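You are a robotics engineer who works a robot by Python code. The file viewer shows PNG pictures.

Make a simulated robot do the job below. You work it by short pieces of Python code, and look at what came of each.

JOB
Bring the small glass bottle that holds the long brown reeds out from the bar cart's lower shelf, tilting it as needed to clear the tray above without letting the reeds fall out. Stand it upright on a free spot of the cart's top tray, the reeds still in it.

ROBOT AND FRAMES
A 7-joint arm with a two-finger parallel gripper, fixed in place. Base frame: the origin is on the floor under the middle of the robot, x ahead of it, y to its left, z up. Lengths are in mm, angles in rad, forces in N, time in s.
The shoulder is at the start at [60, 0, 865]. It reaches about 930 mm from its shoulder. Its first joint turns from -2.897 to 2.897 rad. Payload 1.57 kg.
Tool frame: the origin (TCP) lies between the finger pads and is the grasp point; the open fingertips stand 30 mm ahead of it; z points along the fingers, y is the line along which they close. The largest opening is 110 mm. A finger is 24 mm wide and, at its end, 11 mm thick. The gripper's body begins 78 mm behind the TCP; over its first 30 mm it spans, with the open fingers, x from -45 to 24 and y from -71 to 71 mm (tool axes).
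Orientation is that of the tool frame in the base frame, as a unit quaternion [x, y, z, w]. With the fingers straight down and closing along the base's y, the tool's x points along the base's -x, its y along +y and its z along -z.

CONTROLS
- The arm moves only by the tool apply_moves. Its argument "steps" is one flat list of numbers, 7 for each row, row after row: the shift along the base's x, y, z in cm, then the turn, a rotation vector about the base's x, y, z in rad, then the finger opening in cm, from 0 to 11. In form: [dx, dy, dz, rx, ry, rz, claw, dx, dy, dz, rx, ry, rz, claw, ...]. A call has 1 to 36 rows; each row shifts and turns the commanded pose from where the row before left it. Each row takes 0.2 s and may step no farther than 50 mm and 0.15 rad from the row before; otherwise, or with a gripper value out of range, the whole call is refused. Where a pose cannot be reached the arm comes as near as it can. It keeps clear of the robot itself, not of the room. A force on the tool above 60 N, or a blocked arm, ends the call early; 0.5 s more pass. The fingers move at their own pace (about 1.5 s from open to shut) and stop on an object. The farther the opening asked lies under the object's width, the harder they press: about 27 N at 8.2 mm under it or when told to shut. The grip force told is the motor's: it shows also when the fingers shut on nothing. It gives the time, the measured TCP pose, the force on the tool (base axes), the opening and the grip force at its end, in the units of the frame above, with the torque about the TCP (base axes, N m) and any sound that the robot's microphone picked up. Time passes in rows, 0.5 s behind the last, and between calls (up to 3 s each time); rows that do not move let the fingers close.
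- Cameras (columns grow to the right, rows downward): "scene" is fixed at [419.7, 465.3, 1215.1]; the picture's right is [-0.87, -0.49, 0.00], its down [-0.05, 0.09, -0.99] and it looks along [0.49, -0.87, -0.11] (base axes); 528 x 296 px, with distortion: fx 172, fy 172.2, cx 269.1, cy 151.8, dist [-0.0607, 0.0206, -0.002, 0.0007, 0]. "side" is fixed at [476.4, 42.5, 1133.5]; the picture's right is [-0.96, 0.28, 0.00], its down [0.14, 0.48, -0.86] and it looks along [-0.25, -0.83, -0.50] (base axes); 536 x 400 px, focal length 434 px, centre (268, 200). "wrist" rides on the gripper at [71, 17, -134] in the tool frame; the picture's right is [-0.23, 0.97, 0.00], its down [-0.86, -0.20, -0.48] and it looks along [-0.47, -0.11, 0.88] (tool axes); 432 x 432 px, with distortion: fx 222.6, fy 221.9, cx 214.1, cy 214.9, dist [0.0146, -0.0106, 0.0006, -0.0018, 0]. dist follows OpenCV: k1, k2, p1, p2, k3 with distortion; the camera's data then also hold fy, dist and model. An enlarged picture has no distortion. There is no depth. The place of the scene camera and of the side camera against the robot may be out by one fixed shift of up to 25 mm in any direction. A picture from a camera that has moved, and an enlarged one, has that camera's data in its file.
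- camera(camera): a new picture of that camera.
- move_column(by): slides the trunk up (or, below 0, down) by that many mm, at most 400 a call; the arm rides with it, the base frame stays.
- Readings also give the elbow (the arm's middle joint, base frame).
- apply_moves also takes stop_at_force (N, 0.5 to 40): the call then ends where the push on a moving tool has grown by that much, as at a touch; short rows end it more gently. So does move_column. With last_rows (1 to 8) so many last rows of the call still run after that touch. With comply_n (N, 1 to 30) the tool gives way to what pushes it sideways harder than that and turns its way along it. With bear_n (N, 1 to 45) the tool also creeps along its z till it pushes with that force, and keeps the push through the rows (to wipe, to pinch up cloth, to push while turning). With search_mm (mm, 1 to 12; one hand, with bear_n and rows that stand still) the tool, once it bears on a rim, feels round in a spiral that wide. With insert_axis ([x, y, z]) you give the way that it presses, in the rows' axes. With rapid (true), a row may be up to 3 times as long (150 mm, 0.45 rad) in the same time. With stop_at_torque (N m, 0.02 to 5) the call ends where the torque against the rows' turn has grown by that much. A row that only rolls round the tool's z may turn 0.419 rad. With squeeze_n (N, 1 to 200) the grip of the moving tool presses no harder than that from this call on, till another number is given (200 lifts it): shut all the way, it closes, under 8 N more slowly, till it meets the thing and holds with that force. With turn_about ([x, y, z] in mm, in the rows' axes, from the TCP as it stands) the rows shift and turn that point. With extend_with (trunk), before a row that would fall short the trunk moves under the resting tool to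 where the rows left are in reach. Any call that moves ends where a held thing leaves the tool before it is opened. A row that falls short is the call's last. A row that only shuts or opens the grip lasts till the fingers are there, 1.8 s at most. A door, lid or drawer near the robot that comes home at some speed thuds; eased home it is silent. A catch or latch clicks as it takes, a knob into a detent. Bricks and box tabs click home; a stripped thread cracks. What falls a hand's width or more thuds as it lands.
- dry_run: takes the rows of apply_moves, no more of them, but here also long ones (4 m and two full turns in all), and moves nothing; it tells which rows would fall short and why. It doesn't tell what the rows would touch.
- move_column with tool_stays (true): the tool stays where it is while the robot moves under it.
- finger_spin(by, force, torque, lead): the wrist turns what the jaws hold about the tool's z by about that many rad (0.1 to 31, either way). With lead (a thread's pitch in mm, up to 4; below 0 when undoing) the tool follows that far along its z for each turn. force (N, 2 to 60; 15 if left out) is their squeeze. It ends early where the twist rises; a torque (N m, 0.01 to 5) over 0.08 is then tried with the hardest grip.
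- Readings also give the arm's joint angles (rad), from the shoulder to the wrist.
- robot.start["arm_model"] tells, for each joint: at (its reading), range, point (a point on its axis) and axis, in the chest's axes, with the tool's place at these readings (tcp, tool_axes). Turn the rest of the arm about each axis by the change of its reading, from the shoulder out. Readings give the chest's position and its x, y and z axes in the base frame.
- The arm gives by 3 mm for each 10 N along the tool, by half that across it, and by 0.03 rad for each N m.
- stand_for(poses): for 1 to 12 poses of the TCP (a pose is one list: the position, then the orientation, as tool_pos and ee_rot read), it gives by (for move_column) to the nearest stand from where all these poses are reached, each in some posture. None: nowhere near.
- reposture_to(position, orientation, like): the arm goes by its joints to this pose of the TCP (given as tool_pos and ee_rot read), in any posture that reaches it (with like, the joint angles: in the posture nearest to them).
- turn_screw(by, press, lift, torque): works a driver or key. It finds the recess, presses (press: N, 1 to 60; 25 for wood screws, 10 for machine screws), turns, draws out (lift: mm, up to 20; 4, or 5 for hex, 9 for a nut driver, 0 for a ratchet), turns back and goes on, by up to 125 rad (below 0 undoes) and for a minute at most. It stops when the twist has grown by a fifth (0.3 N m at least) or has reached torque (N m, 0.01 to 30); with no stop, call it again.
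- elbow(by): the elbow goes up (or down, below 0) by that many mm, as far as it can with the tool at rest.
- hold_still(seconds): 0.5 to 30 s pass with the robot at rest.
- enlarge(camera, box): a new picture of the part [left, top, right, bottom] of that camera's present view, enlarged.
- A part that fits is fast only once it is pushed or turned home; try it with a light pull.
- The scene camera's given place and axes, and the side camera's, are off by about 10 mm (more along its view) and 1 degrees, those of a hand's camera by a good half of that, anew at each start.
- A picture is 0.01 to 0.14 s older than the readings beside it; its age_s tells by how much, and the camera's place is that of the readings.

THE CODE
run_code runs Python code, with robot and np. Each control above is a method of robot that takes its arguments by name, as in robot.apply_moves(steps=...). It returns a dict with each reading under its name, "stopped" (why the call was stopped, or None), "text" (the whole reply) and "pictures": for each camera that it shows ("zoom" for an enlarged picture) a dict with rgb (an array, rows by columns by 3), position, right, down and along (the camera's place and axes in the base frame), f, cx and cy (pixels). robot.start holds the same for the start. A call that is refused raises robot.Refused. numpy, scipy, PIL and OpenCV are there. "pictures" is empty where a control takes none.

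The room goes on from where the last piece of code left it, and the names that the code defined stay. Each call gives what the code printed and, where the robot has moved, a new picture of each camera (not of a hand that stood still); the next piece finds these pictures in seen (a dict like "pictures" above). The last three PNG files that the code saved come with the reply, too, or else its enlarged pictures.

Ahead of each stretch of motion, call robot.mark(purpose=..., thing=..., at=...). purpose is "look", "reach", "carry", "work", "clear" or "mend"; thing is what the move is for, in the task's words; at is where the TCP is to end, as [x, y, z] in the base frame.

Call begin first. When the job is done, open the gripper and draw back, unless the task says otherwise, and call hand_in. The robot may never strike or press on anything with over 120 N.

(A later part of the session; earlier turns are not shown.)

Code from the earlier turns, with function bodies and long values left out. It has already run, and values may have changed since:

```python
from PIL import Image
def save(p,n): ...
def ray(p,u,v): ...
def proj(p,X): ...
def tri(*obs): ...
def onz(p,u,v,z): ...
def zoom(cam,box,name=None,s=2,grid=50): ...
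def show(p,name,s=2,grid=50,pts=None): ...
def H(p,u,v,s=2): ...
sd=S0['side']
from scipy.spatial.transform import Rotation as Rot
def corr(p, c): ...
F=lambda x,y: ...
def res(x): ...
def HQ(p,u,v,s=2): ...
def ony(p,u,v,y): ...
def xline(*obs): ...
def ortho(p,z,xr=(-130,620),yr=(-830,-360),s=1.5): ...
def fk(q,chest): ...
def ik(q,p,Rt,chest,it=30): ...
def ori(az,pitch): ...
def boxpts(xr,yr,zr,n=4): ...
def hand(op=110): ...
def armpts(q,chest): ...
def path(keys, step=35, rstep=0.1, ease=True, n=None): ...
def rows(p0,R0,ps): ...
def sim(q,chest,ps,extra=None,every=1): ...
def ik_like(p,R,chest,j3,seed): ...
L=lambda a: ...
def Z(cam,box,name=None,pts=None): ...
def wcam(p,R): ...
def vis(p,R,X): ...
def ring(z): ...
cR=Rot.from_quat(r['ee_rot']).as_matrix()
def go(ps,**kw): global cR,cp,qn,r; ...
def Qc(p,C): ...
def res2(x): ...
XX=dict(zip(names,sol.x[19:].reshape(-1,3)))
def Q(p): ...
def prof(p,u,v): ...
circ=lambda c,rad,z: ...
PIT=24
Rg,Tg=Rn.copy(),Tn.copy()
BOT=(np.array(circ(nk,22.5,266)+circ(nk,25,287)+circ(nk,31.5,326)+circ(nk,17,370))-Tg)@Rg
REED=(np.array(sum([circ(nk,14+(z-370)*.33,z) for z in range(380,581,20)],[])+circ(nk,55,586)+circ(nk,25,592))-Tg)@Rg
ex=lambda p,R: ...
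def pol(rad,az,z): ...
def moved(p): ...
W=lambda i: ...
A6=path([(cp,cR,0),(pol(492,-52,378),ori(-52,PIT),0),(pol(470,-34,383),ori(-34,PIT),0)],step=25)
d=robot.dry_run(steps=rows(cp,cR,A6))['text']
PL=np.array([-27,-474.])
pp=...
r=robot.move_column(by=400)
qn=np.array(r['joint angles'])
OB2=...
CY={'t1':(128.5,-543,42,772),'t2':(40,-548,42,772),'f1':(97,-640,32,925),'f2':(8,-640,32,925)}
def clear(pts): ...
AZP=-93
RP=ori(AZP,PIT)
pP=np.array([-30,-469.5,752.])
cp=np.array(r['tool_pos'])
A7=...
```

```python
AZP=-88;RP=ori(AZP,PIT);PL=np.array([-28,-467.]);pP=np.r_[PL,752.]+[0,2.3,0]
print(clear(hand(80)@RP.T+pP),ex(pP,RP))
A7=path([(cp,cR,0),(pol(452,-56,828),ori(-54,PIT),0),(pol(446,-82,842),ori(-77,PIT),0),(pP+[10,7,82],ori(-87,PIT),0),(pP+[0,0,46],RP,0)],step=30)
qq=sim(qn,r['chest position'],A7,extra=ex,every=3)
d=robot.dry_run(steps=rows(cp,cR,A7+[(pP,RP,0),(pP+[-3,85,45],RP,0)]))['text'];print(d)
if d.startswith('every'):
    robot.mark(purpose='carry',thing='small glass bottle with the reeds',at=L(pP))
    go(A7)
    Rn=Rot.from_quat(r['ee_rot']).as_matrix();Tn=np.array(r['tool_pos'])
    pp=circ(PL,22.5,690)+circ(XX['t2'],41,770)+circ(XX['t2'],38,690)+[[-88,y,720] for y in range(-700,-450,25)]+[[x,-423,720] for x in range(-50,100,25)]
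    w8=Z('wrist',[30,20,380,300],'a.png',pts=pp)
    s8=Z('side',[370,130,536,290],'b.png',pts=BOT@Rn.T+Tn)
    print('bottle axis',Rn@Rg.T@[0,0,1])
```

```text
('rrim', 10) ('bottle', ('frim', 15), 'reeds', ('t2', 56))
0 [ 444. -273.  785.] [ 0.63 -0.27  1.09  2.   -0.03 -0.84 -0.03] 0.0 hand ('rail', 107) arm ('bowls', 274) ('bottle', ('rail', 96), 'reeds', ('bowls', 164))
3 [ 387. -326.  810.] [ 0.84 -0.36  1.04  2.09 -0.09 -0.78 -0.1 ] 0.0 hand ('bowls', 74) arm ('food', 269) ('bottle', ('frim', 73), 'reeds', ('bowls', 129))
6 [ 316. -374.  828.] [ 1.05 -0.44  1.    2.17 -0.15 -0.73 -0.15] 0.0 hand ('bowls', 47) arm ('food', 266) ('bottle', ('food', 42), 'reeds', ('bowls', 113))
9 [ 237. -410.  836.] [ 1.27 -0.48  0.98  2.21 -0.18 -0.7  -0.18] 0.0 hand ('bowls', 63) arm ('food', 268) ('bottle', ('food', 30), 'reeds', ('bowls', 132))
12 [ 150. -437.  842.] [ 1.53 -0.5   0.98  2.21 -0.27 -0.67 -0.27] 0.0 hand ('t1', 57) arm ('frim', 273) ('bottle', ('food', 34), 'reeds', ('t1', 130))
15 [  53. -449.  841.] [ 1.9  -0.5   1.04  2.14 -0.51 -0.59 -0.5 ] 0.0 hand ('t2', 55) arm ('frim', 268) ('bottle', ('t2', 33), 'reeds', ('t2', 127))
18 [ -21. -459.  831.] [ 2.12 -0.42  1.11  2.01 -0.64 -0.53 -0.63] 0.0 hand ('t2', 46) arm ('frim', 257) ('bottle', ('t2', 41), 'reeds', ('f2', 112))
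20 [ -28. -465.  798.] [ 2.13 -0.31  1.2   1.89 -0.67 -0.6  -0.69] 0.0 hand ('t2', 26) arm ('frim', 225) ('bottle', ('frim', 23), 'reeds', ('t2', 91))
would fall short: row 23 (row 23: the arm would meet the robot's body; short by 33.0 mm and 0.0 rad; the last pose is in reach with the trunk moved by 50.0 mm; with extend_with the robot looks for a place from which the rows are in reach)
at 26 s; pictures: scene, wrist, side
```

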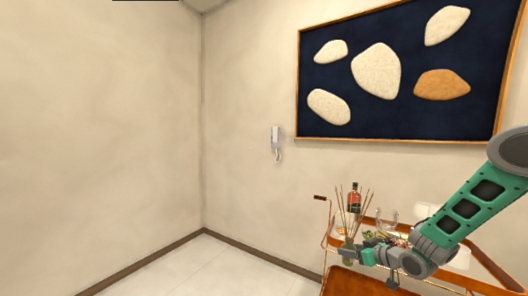

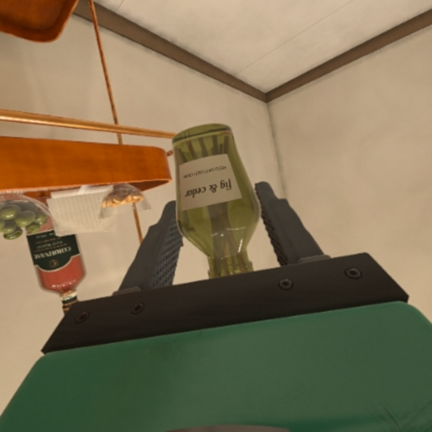

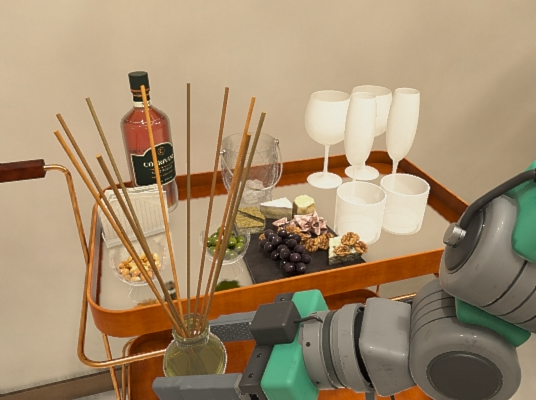

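```python
def retreat(p0,az0,az1,pit1,back,up,dx=0):
    return path([(p0,ori(az0,PIT),80),(p0+[0,38,14],ori(az0-1,PIT+8),80),(p0+[dx,back,up],ori(az1,pit1),95)],step=22,rstep=0.09)
for azp in(-88,-90):
  A7t=path([(cp,cR,0),(pol(452,-56,828),ori(-55,PIT),0),(pol(446,-82,842),ori(-80,PIT),0),(pP+[10,7,82],ori(azp,PIT),0),(pP+[0,0,46],ori(azp,PIT),0)],step=30)
  for args in[(-94,48,100,30,5),(-96,55,120,40,10)]:
    ps=A7t+[(pP,ori(azp,PIT),0)]+retreat(pP,azp,*args)
    print(azp,args,len(ps),robot.dry_run(steps=rows(cp,cR,ps))['text'])
```

```text
-88 (-94, 48, 100, 30, 5) 30 every row is in reach
-88 (-96, 55, 120, 40, 10) 31 every row is in reach
-90 (-94, 48, 100, 30, 5) 29 every row is in reach
-90 (-96, 55, 120, 40, 10) 31 every row is in reach
at 26 s; pictures: scene, wrist, side
```

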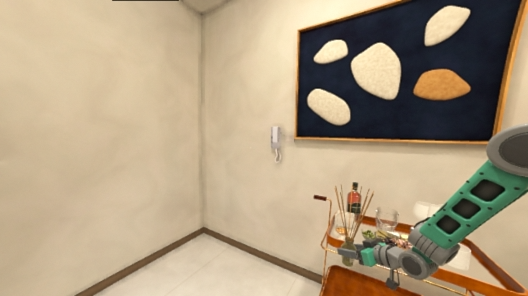

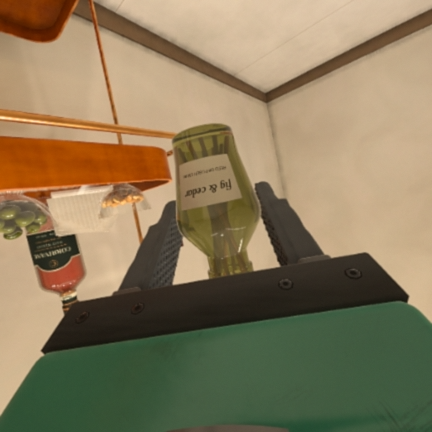

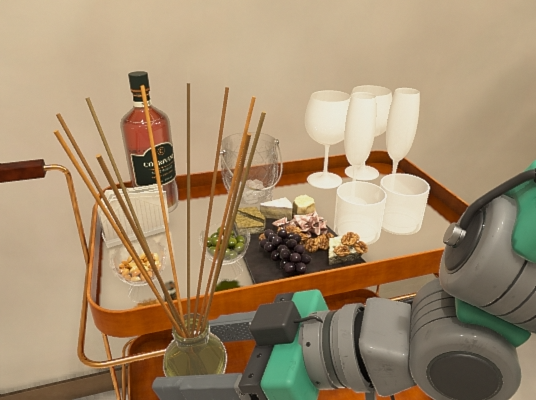

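```python
A7=path([(cp,cR,0),(pol(452,-56,828),ori(-55,PIT),0),(pol(446,-82,842),ori(-80,PIT),0),(pP+[10,7,82],RP,0),(pP+[0,0,46],RP,0)],step=30)
robot.mark(purpose='carry',thing='small glass bottle with the reeds',at=L(pP))
go(A7)
Rn=Rot.from_quat(r['ee_rot']).as_matrix();Tn=np.array(r['tool_pos'])
pp=circ(PL,22.5,690)+circ(XX['t2'],41,770)+circ(XX['t2'],38,690)+[[-88,y,720] for y in range(-700,-450,25)]+[[x,-423,720] for x in range(-50,100,25)]
w8=Z('wrist',[30,20,380,300],'a.png',pts=pp)
s8=Z('side',[370,130,536,290],'b.png',pts=BOT@Rn.T+Tn)
print('bottle axis',Rn@Rg.T@[0,0,1])
```

```text
time_s: 30.4
tool_pos: [-27.3, -462.5, 798.3]
ee_rot: [0.585, 0.602, -0.378, 0.39]
ft_force: [-0.4, -0.5, -2.4]
moment: [-0.01, 0.01, -0.01]
opening: 62.3
gripper_force: 21.4
joint angles: [2.136, -0.297, 1.159, 1.923, -0.672, -0.6, -0.693]
elbow: [8.0, -83.6, 1216.0]
joints allow a turn about the tool's z of: [3.84, -2.443]
trunk travel left (down, up): [-401.0, 189.0]
chest position: [0.5, 0.1, 994.3]
chest axes: [[1.0, 0.0, 0.0002], [0.0, 1.0, 0.0002], [-0.0002, -0.0002, 1.0]]
err [0.7 2.2 0.3] [ 0.0034 -0.0011 -0.0055]
bottle axis [0.0062 0.0005 1.    ]
at 30 s; pictures: scene, wrist, side, a.png, b.png
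```

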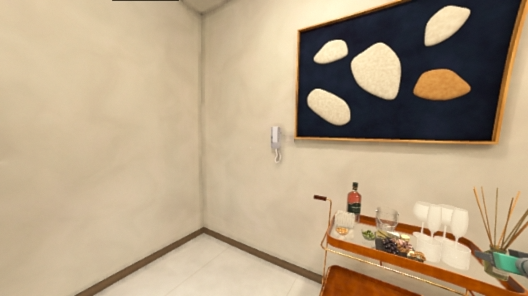

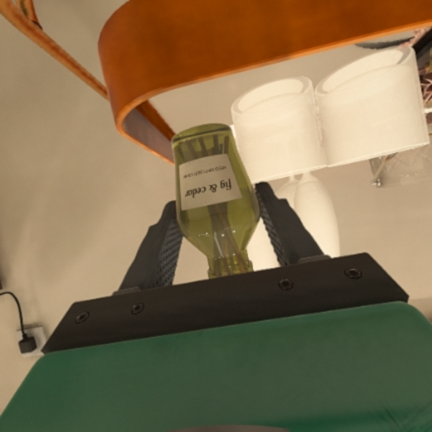

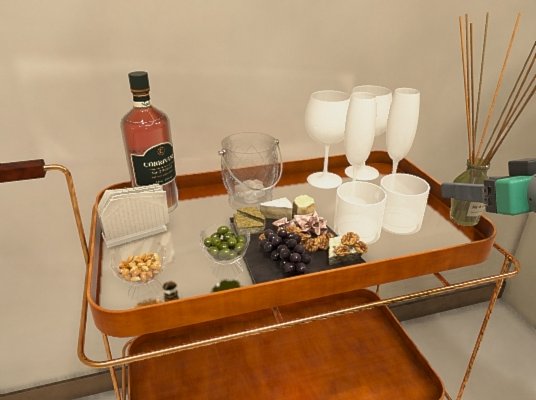

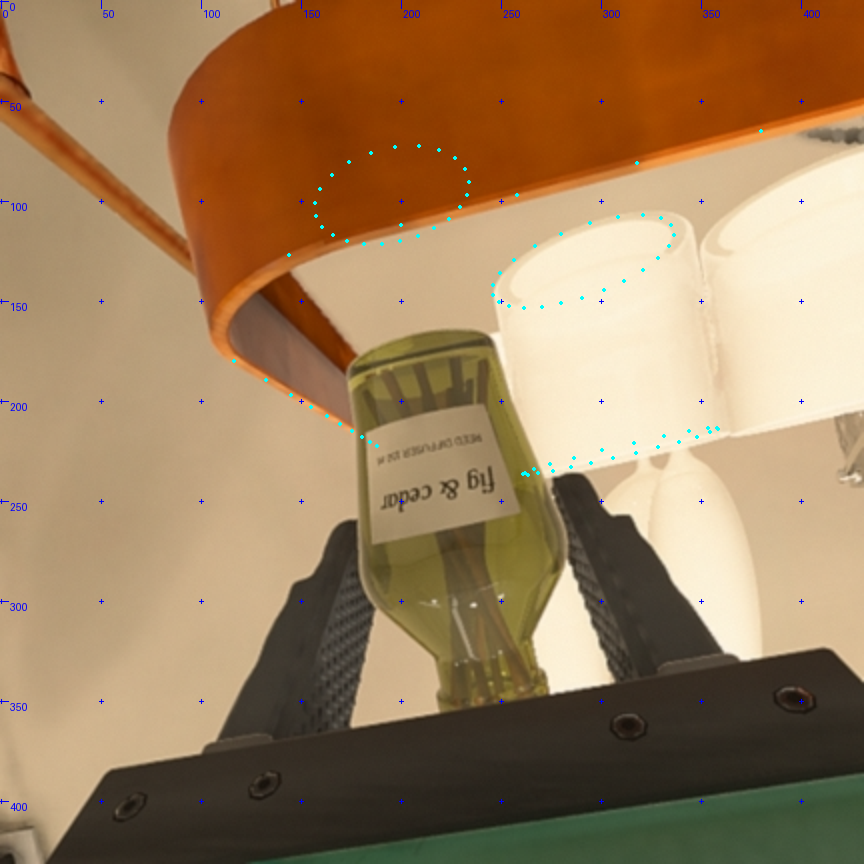

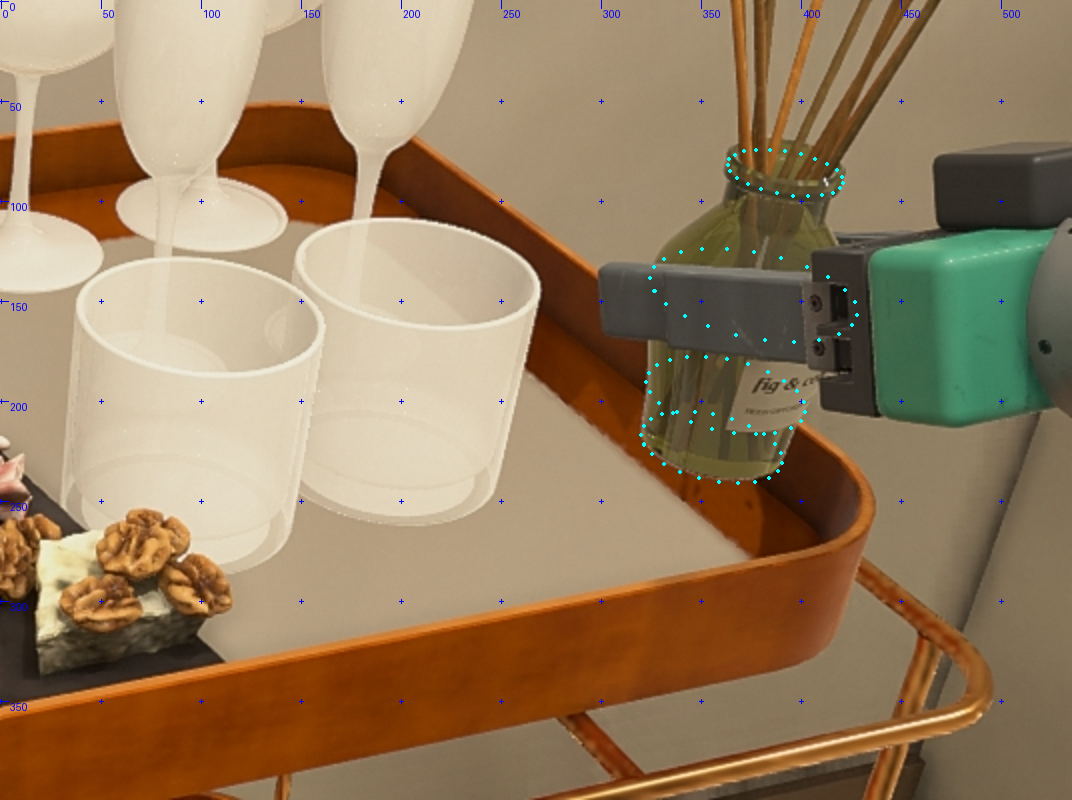

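```python
zs=[792,785,778,771,765,761,759,757.5,756,754.5,753,751.5,750,748.5,747]
ps=[(np.array([pP[0]-min(1,(i+1)/4)*0.7,pP[1]-min(1,(i+1)/4)*3.5,z]),RP,0) for i,z in enumerate(zs)]
go(ps,stop_at_force=3)
Rn=Rot.from_quat(r['ee_rot']).as_matrix();Tn=np.array(r['tool_pos'])
w9=Z('wrist',[100,80,340,300],'a.png',pts=BOT@Rn.T+Tn)
s9=Z('side',[400,170,536,280],'b.png')
c9=Z('scene',[450,240,528,296],'c.png')
```

```text
time_s: 33.8
tool_pos: [-29.9, -466.5, 755.5]
ee_rot: [0.585, 0.603, -0.376, 0.391]
ft_force: [-0.2, -0.1, -0.3]
moment: [-0.03, -0.06, 0.01]
opening: 62.3
gripper_force: 21.5
joint angles: [2.142, -0.159, 1.267, 1.772, -0.723, -0.667, -0.771]
elbow: [-13.3, -111.8, 1184.2]
joints allow a turn about the tool's z of: [4.014, -2.269]
trunk travel left (down, up): [-401.0, 189.0]
chest position: [0.6, 0.2, 994.3]
chest axes: [[1.0, 0.0, 0.0], [0.0, 1.0, 0.0], [0.0, 0.0, 1.0]]
stopped in row 13: the force on the tool changed by as much as was asked; the commanded pose now lies on the row's line, as far along as the tool got
err [-1.2  1.7  8.5] [ 0.0054 -0.0038 -0.002 ]
at 34 s; pictures: scene, wrist, side, a.png, b.png, c.png
```

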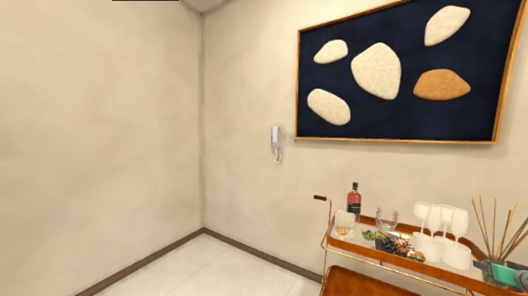

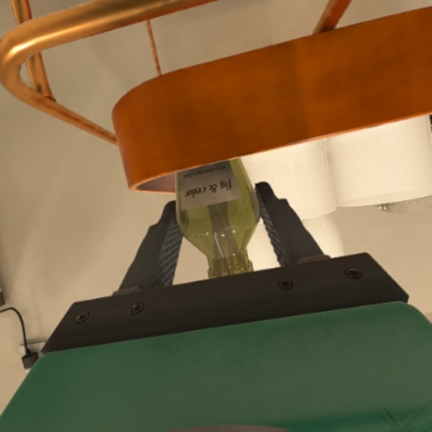

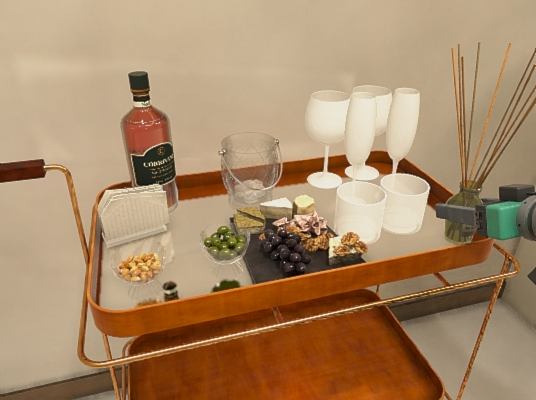

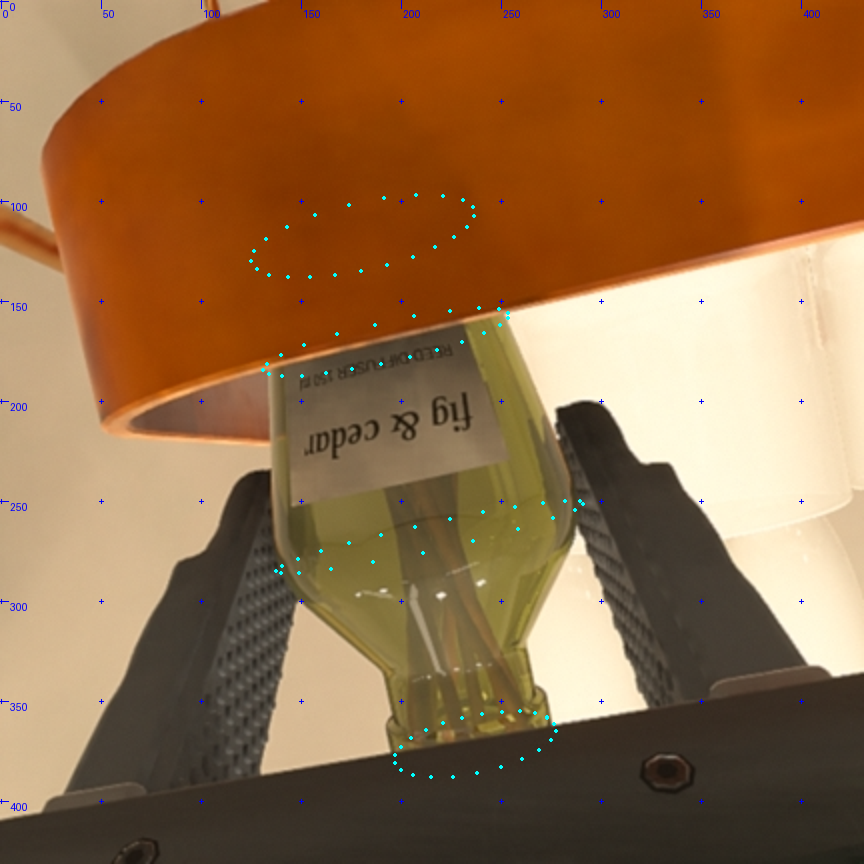

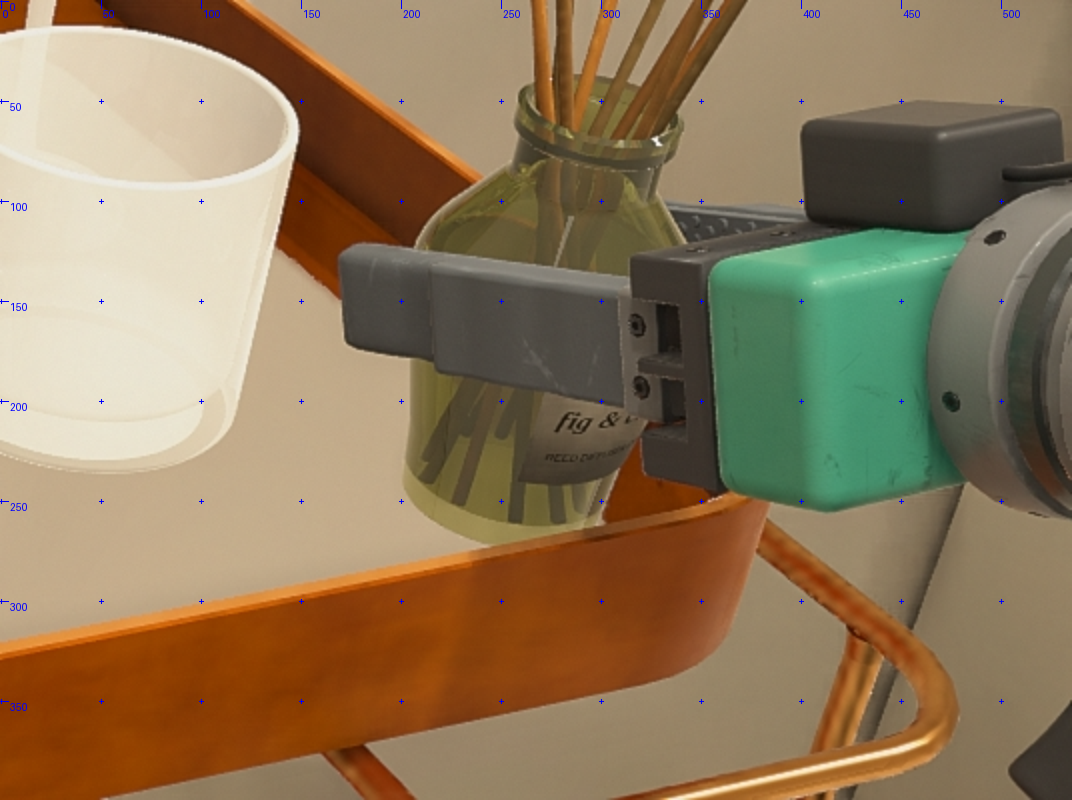

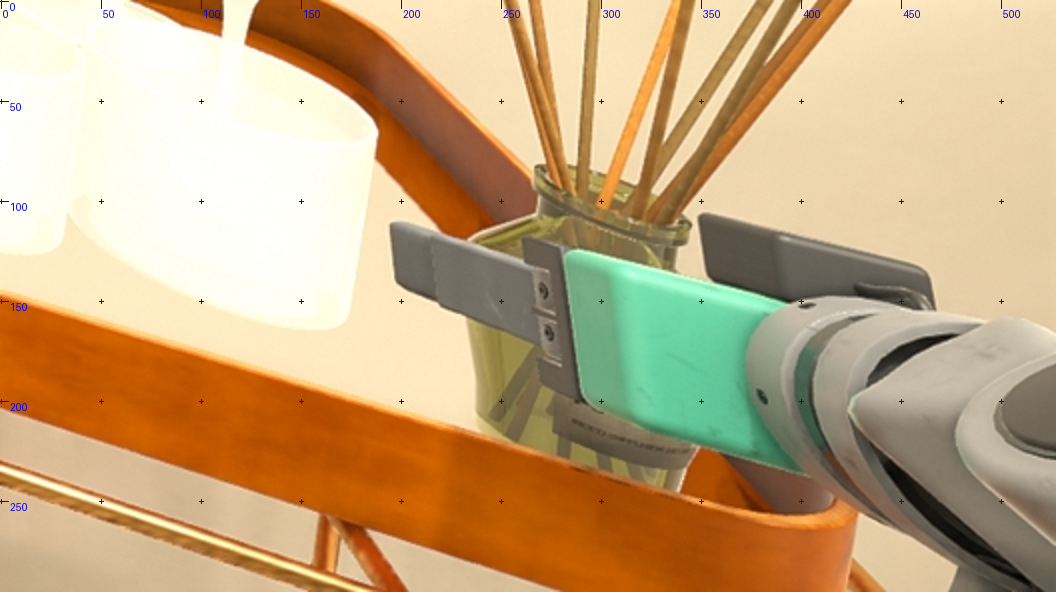

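```python
bc=(BOT[:24].mean(0))@Rn.T+Tn;print(bc)
cR=RP.copy()
RT=path([(cp,RP,80),(cp+[-1.3,40,20],ori(-88,PIT+7),80),(cp+[-1,72,32],ori(-90,PIT+17),80),(cp+[6,118,44],ori(-95,55),80)],step=20,rstep=0.09)
CY['bottle']=(bc[0],bc[1],31.3,800)
qq=sim(qn,r['chest position'],[(cp,RP,80)]+RT)
ok=min(clear(hand(80)@R.T+p)[1] for p,R,o in RT)
d=robot.dry_run(steps=rows(cp,cR,RT))['text'];print(d,ok)
if d.startswith('every') and ok>=6:
    robot.mark(purpose='clear',thing='small glass bottle with the reeds',at=L(RT[-1][0]))
    go([(cp,cR,80)])
    if r['stopped'] is None and r['opening']>77: go(RT)
    sF=Z('side',[400,160,536,280],'a.png')
    cG=Z('scene',[400,180,528,296],'b.png')
```

```text
[ -29.0636 -469.0933  693.3928]
0 [ -30. -466.  756.] [ 2.15 -0.15  1.27  1.76 -0.73 -0.67 -0.79] 0.0 hand ('bottle', 8) arm ('bottle', 175) 
1 [ -30. -461.  759.] [ 2.16 -0.18  1.26  1.79 -0.73 -0.65 -0.78] 0.0 hand ('bottle', 8) arm ('bottle', 181) 
2 [ -31. -450.  764.] [ 2.17 -0.23  1.23  1.86 -0.71 -0.61 -0.77] 0.0 hand ('bottle', 8) arm ('bottle', 194) 
3 [ -31. -434.  772.] [ 2.19 -0.3   1.17  1.97 -0.66 -0.54 -0.74] 0.0 hand ('bottle', 8) arm ('bottle', 213) 
4 [ -31. -419.  778.] [ 2.18 -0.37  1.1   2.06 -0.6  -0.46 -0.68] 0.0 hand ('bottle', 12) arm ('bottle', 230) 
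5 [ -31. -405.  784.] [ 2.15 -0.43  1.01  2.15 -0.5  -0.37 -0.58] 0.0 hand ('bottle', 20) arm ('bottle', 246) 
6 [ -31. -391.  789.] [ 2.11 -0.48  0.92  2.22 -0.4  -0.27 -0.49] 0.0 hand ('bottle', 30) arm ('bottle', 260) 
7 [ -29. -377.  793.] [ 2.07 -0.53  0.85  2.28 -0.32 -0.16 -0.4 ] 0.0 hand ('bottle', 42) arm ('bottle', 274) 
8 [ -27. -363.  796.] [ 2.02 -0.56  0.79  2.32 -0.24 -0.06 -0.32] 0.0 hand ('bottle', 55) arm ('bottle', 286) 
9 [ -25. -353.  799.] [ 1.98 -0.58  0.76  2.35 -0.2   0.01 -0.27] 0.0 hand ('bottle', 64) arm ('bottle', 294) 
10 [ -24. -348.  800.] [ 1.96 -0.59  0.74  2.36 -0.17  0.05 -0.24] 0.0 hand ('bottle', 68) arm ('bottle', 298) 
every row is in reach 8
time_s: 34.5
tool_pos: [-30.0, -466.6, 755.4]
ee_rot: [0.585, 0.602, -0.376, 0.392]
ft_force: [-0.4, 0.0, 0.4]
mean force: [-0.34, 0.19, 0.18]
moment: [0.01, 0.0, 0.0]
opening: 79.6
gripper_force: 0.1
joint angles: [2.143, -0.157, 1.267, 1.772, -0.723, -0.667, -0.771]
elbow: [-13.3, -111.8, 1184.2]
joints allow a turn about the tool's z of: [4.014, -2.269]
trunk travel left (down, up): [-401.0, 189.0]
chest position: [0.5, 0.3, 994.3]
chest axes: [[1.0, -0.0001, 0.0], [0.0001, 1.0, 0.0], [0.0, 0.0, 1.0]]
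err [-0.1 -0.1 -0.1] [ 0.0035 -0.0058 -0.0024]
time_s: 37.0
tool_pos: [-23.3, -347.6, 801.5]
ee_rot: [0.705, 0.643, -0.22, 0.203]
ft_force: [-0.2, -0.2, -0.6]
moment: [0.02, 0.0, -0.01]
opening: 79.6
gripper_force: 0.1
joint angles: [1.96, -0.597, 0.737, 2.36, -0.173, 0.054, -0.236]
elbow: [70.3, 28.1, 1274.0]
joints allow a turn about the tool's z of: [3.142, -2.793]
trunk travel left (down, up): [-401.0, 189.0]
chest position: [0.5, 0.2, 994.3]
chest axes: [[1.0, 0.0, 0.0001], [0.0, 1.0, 0.0001], [-0.0001, -0.0001, 1.0]]
err [0.6 0.9 2. ] [ 0.0026 -0.0036 -0.0036]
at 37 s; pictures: scene, wrist, side, a.png, b.png
```

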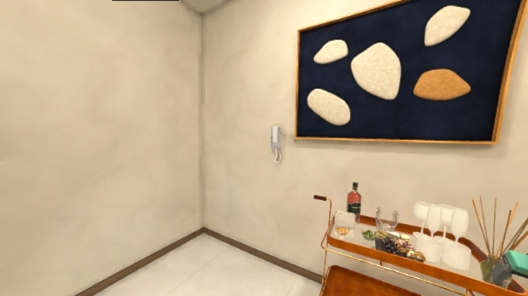

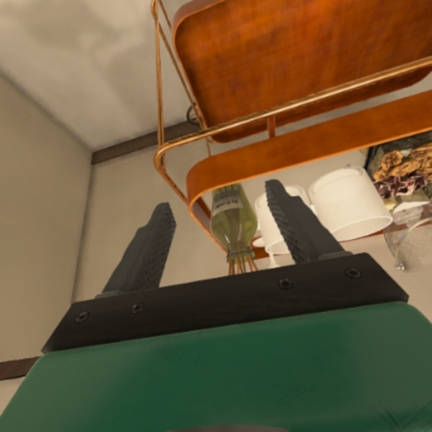

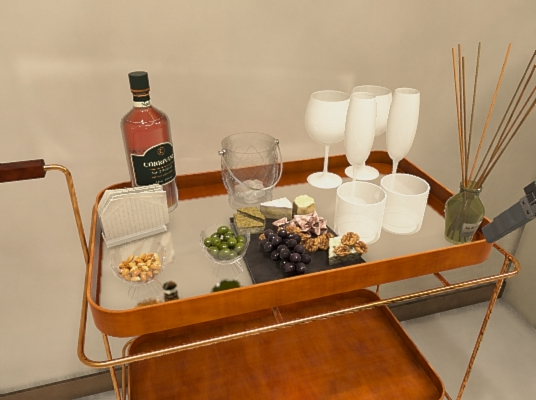

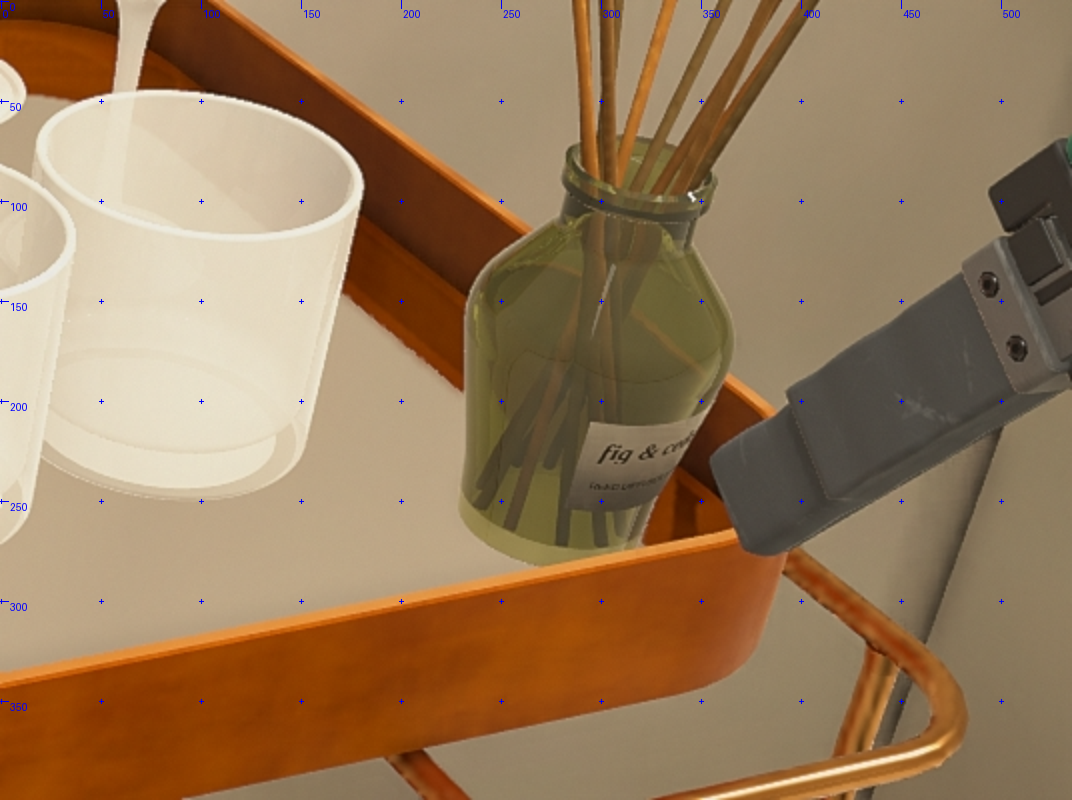

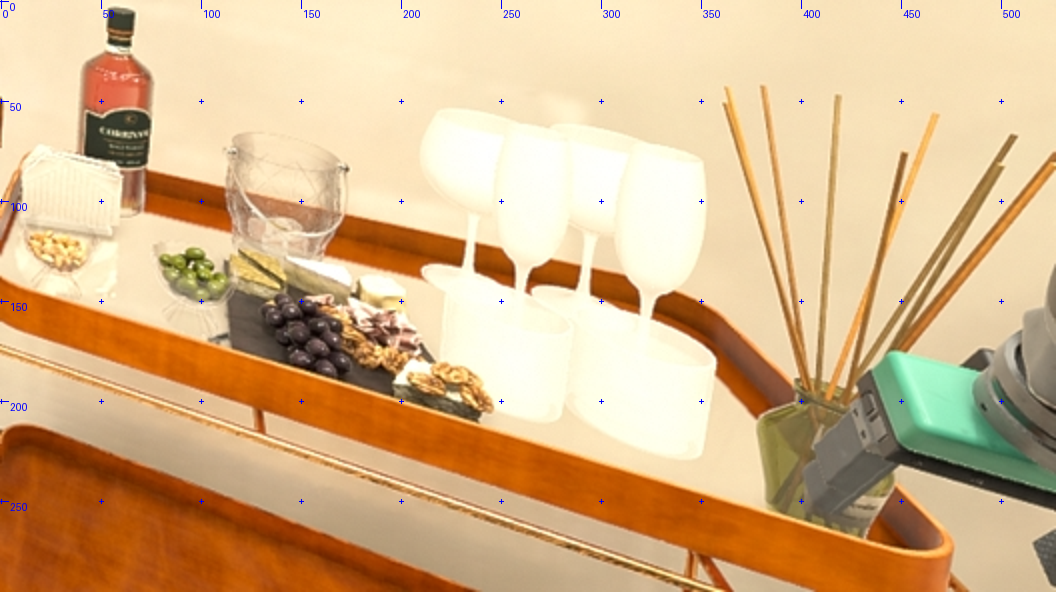

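```python
show(Q(sF),'a.png',pts=circ(bc,22.5,bc[2])+circ(bc,31.3,bc[2]+60)+circ(bc,17,bc[2]+104))
now=robot.camera(camera='side')['pictures']['side']
Image.fromarray((np.asarray(now['rgb'])*.5+np.asarray(sd['rgb'])*.5).astype(np.uint8)).resize((1072,800),Image.BICUBIC).save('b.png')
```

```text
at 37 s; pictures: a.png, b.png
```

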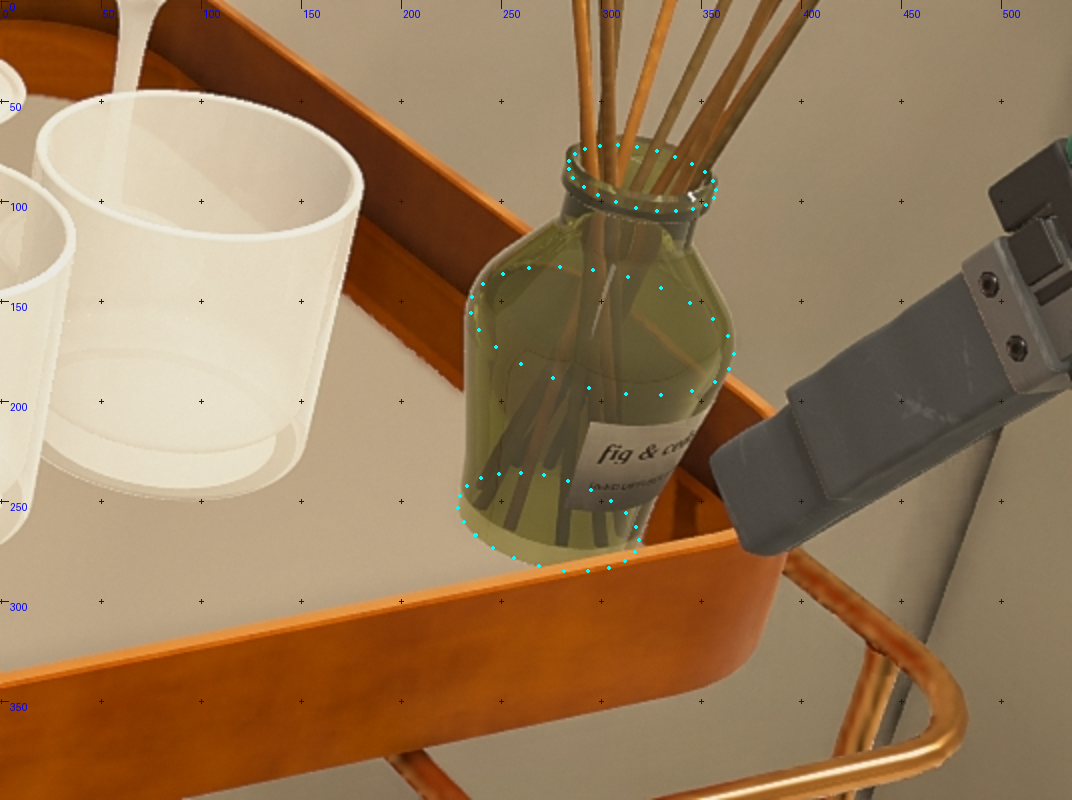

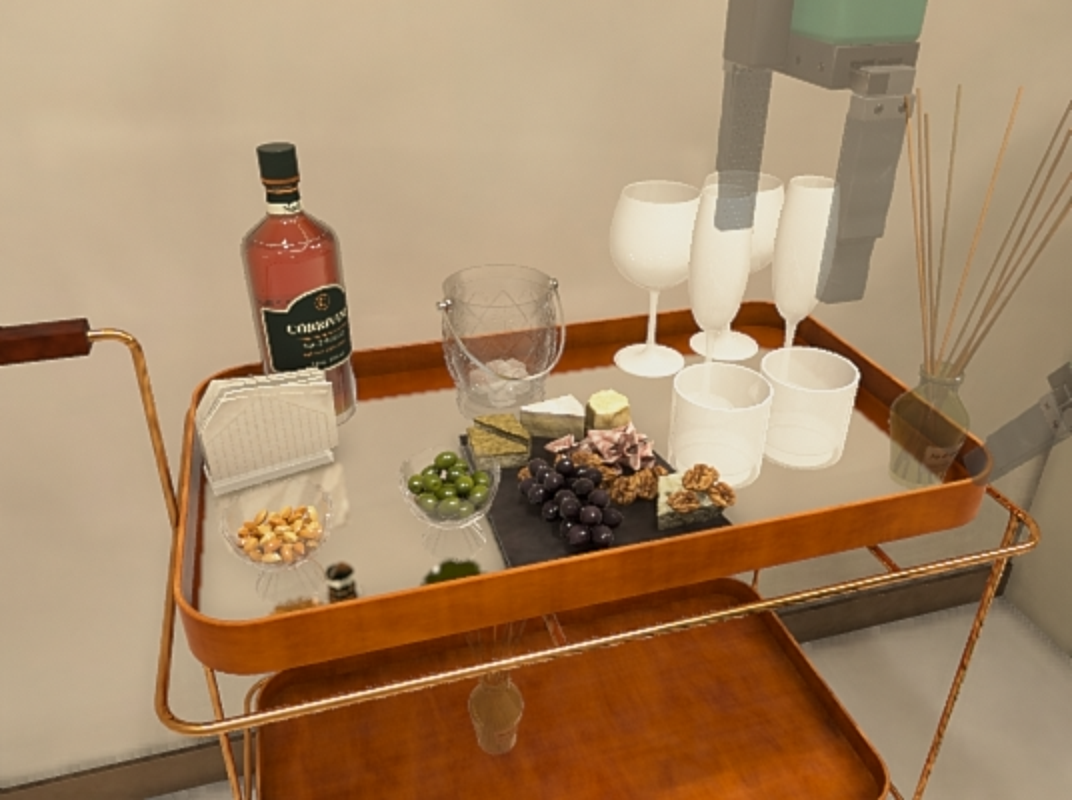

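Request:
hand_in()

```text
Handed in.
```

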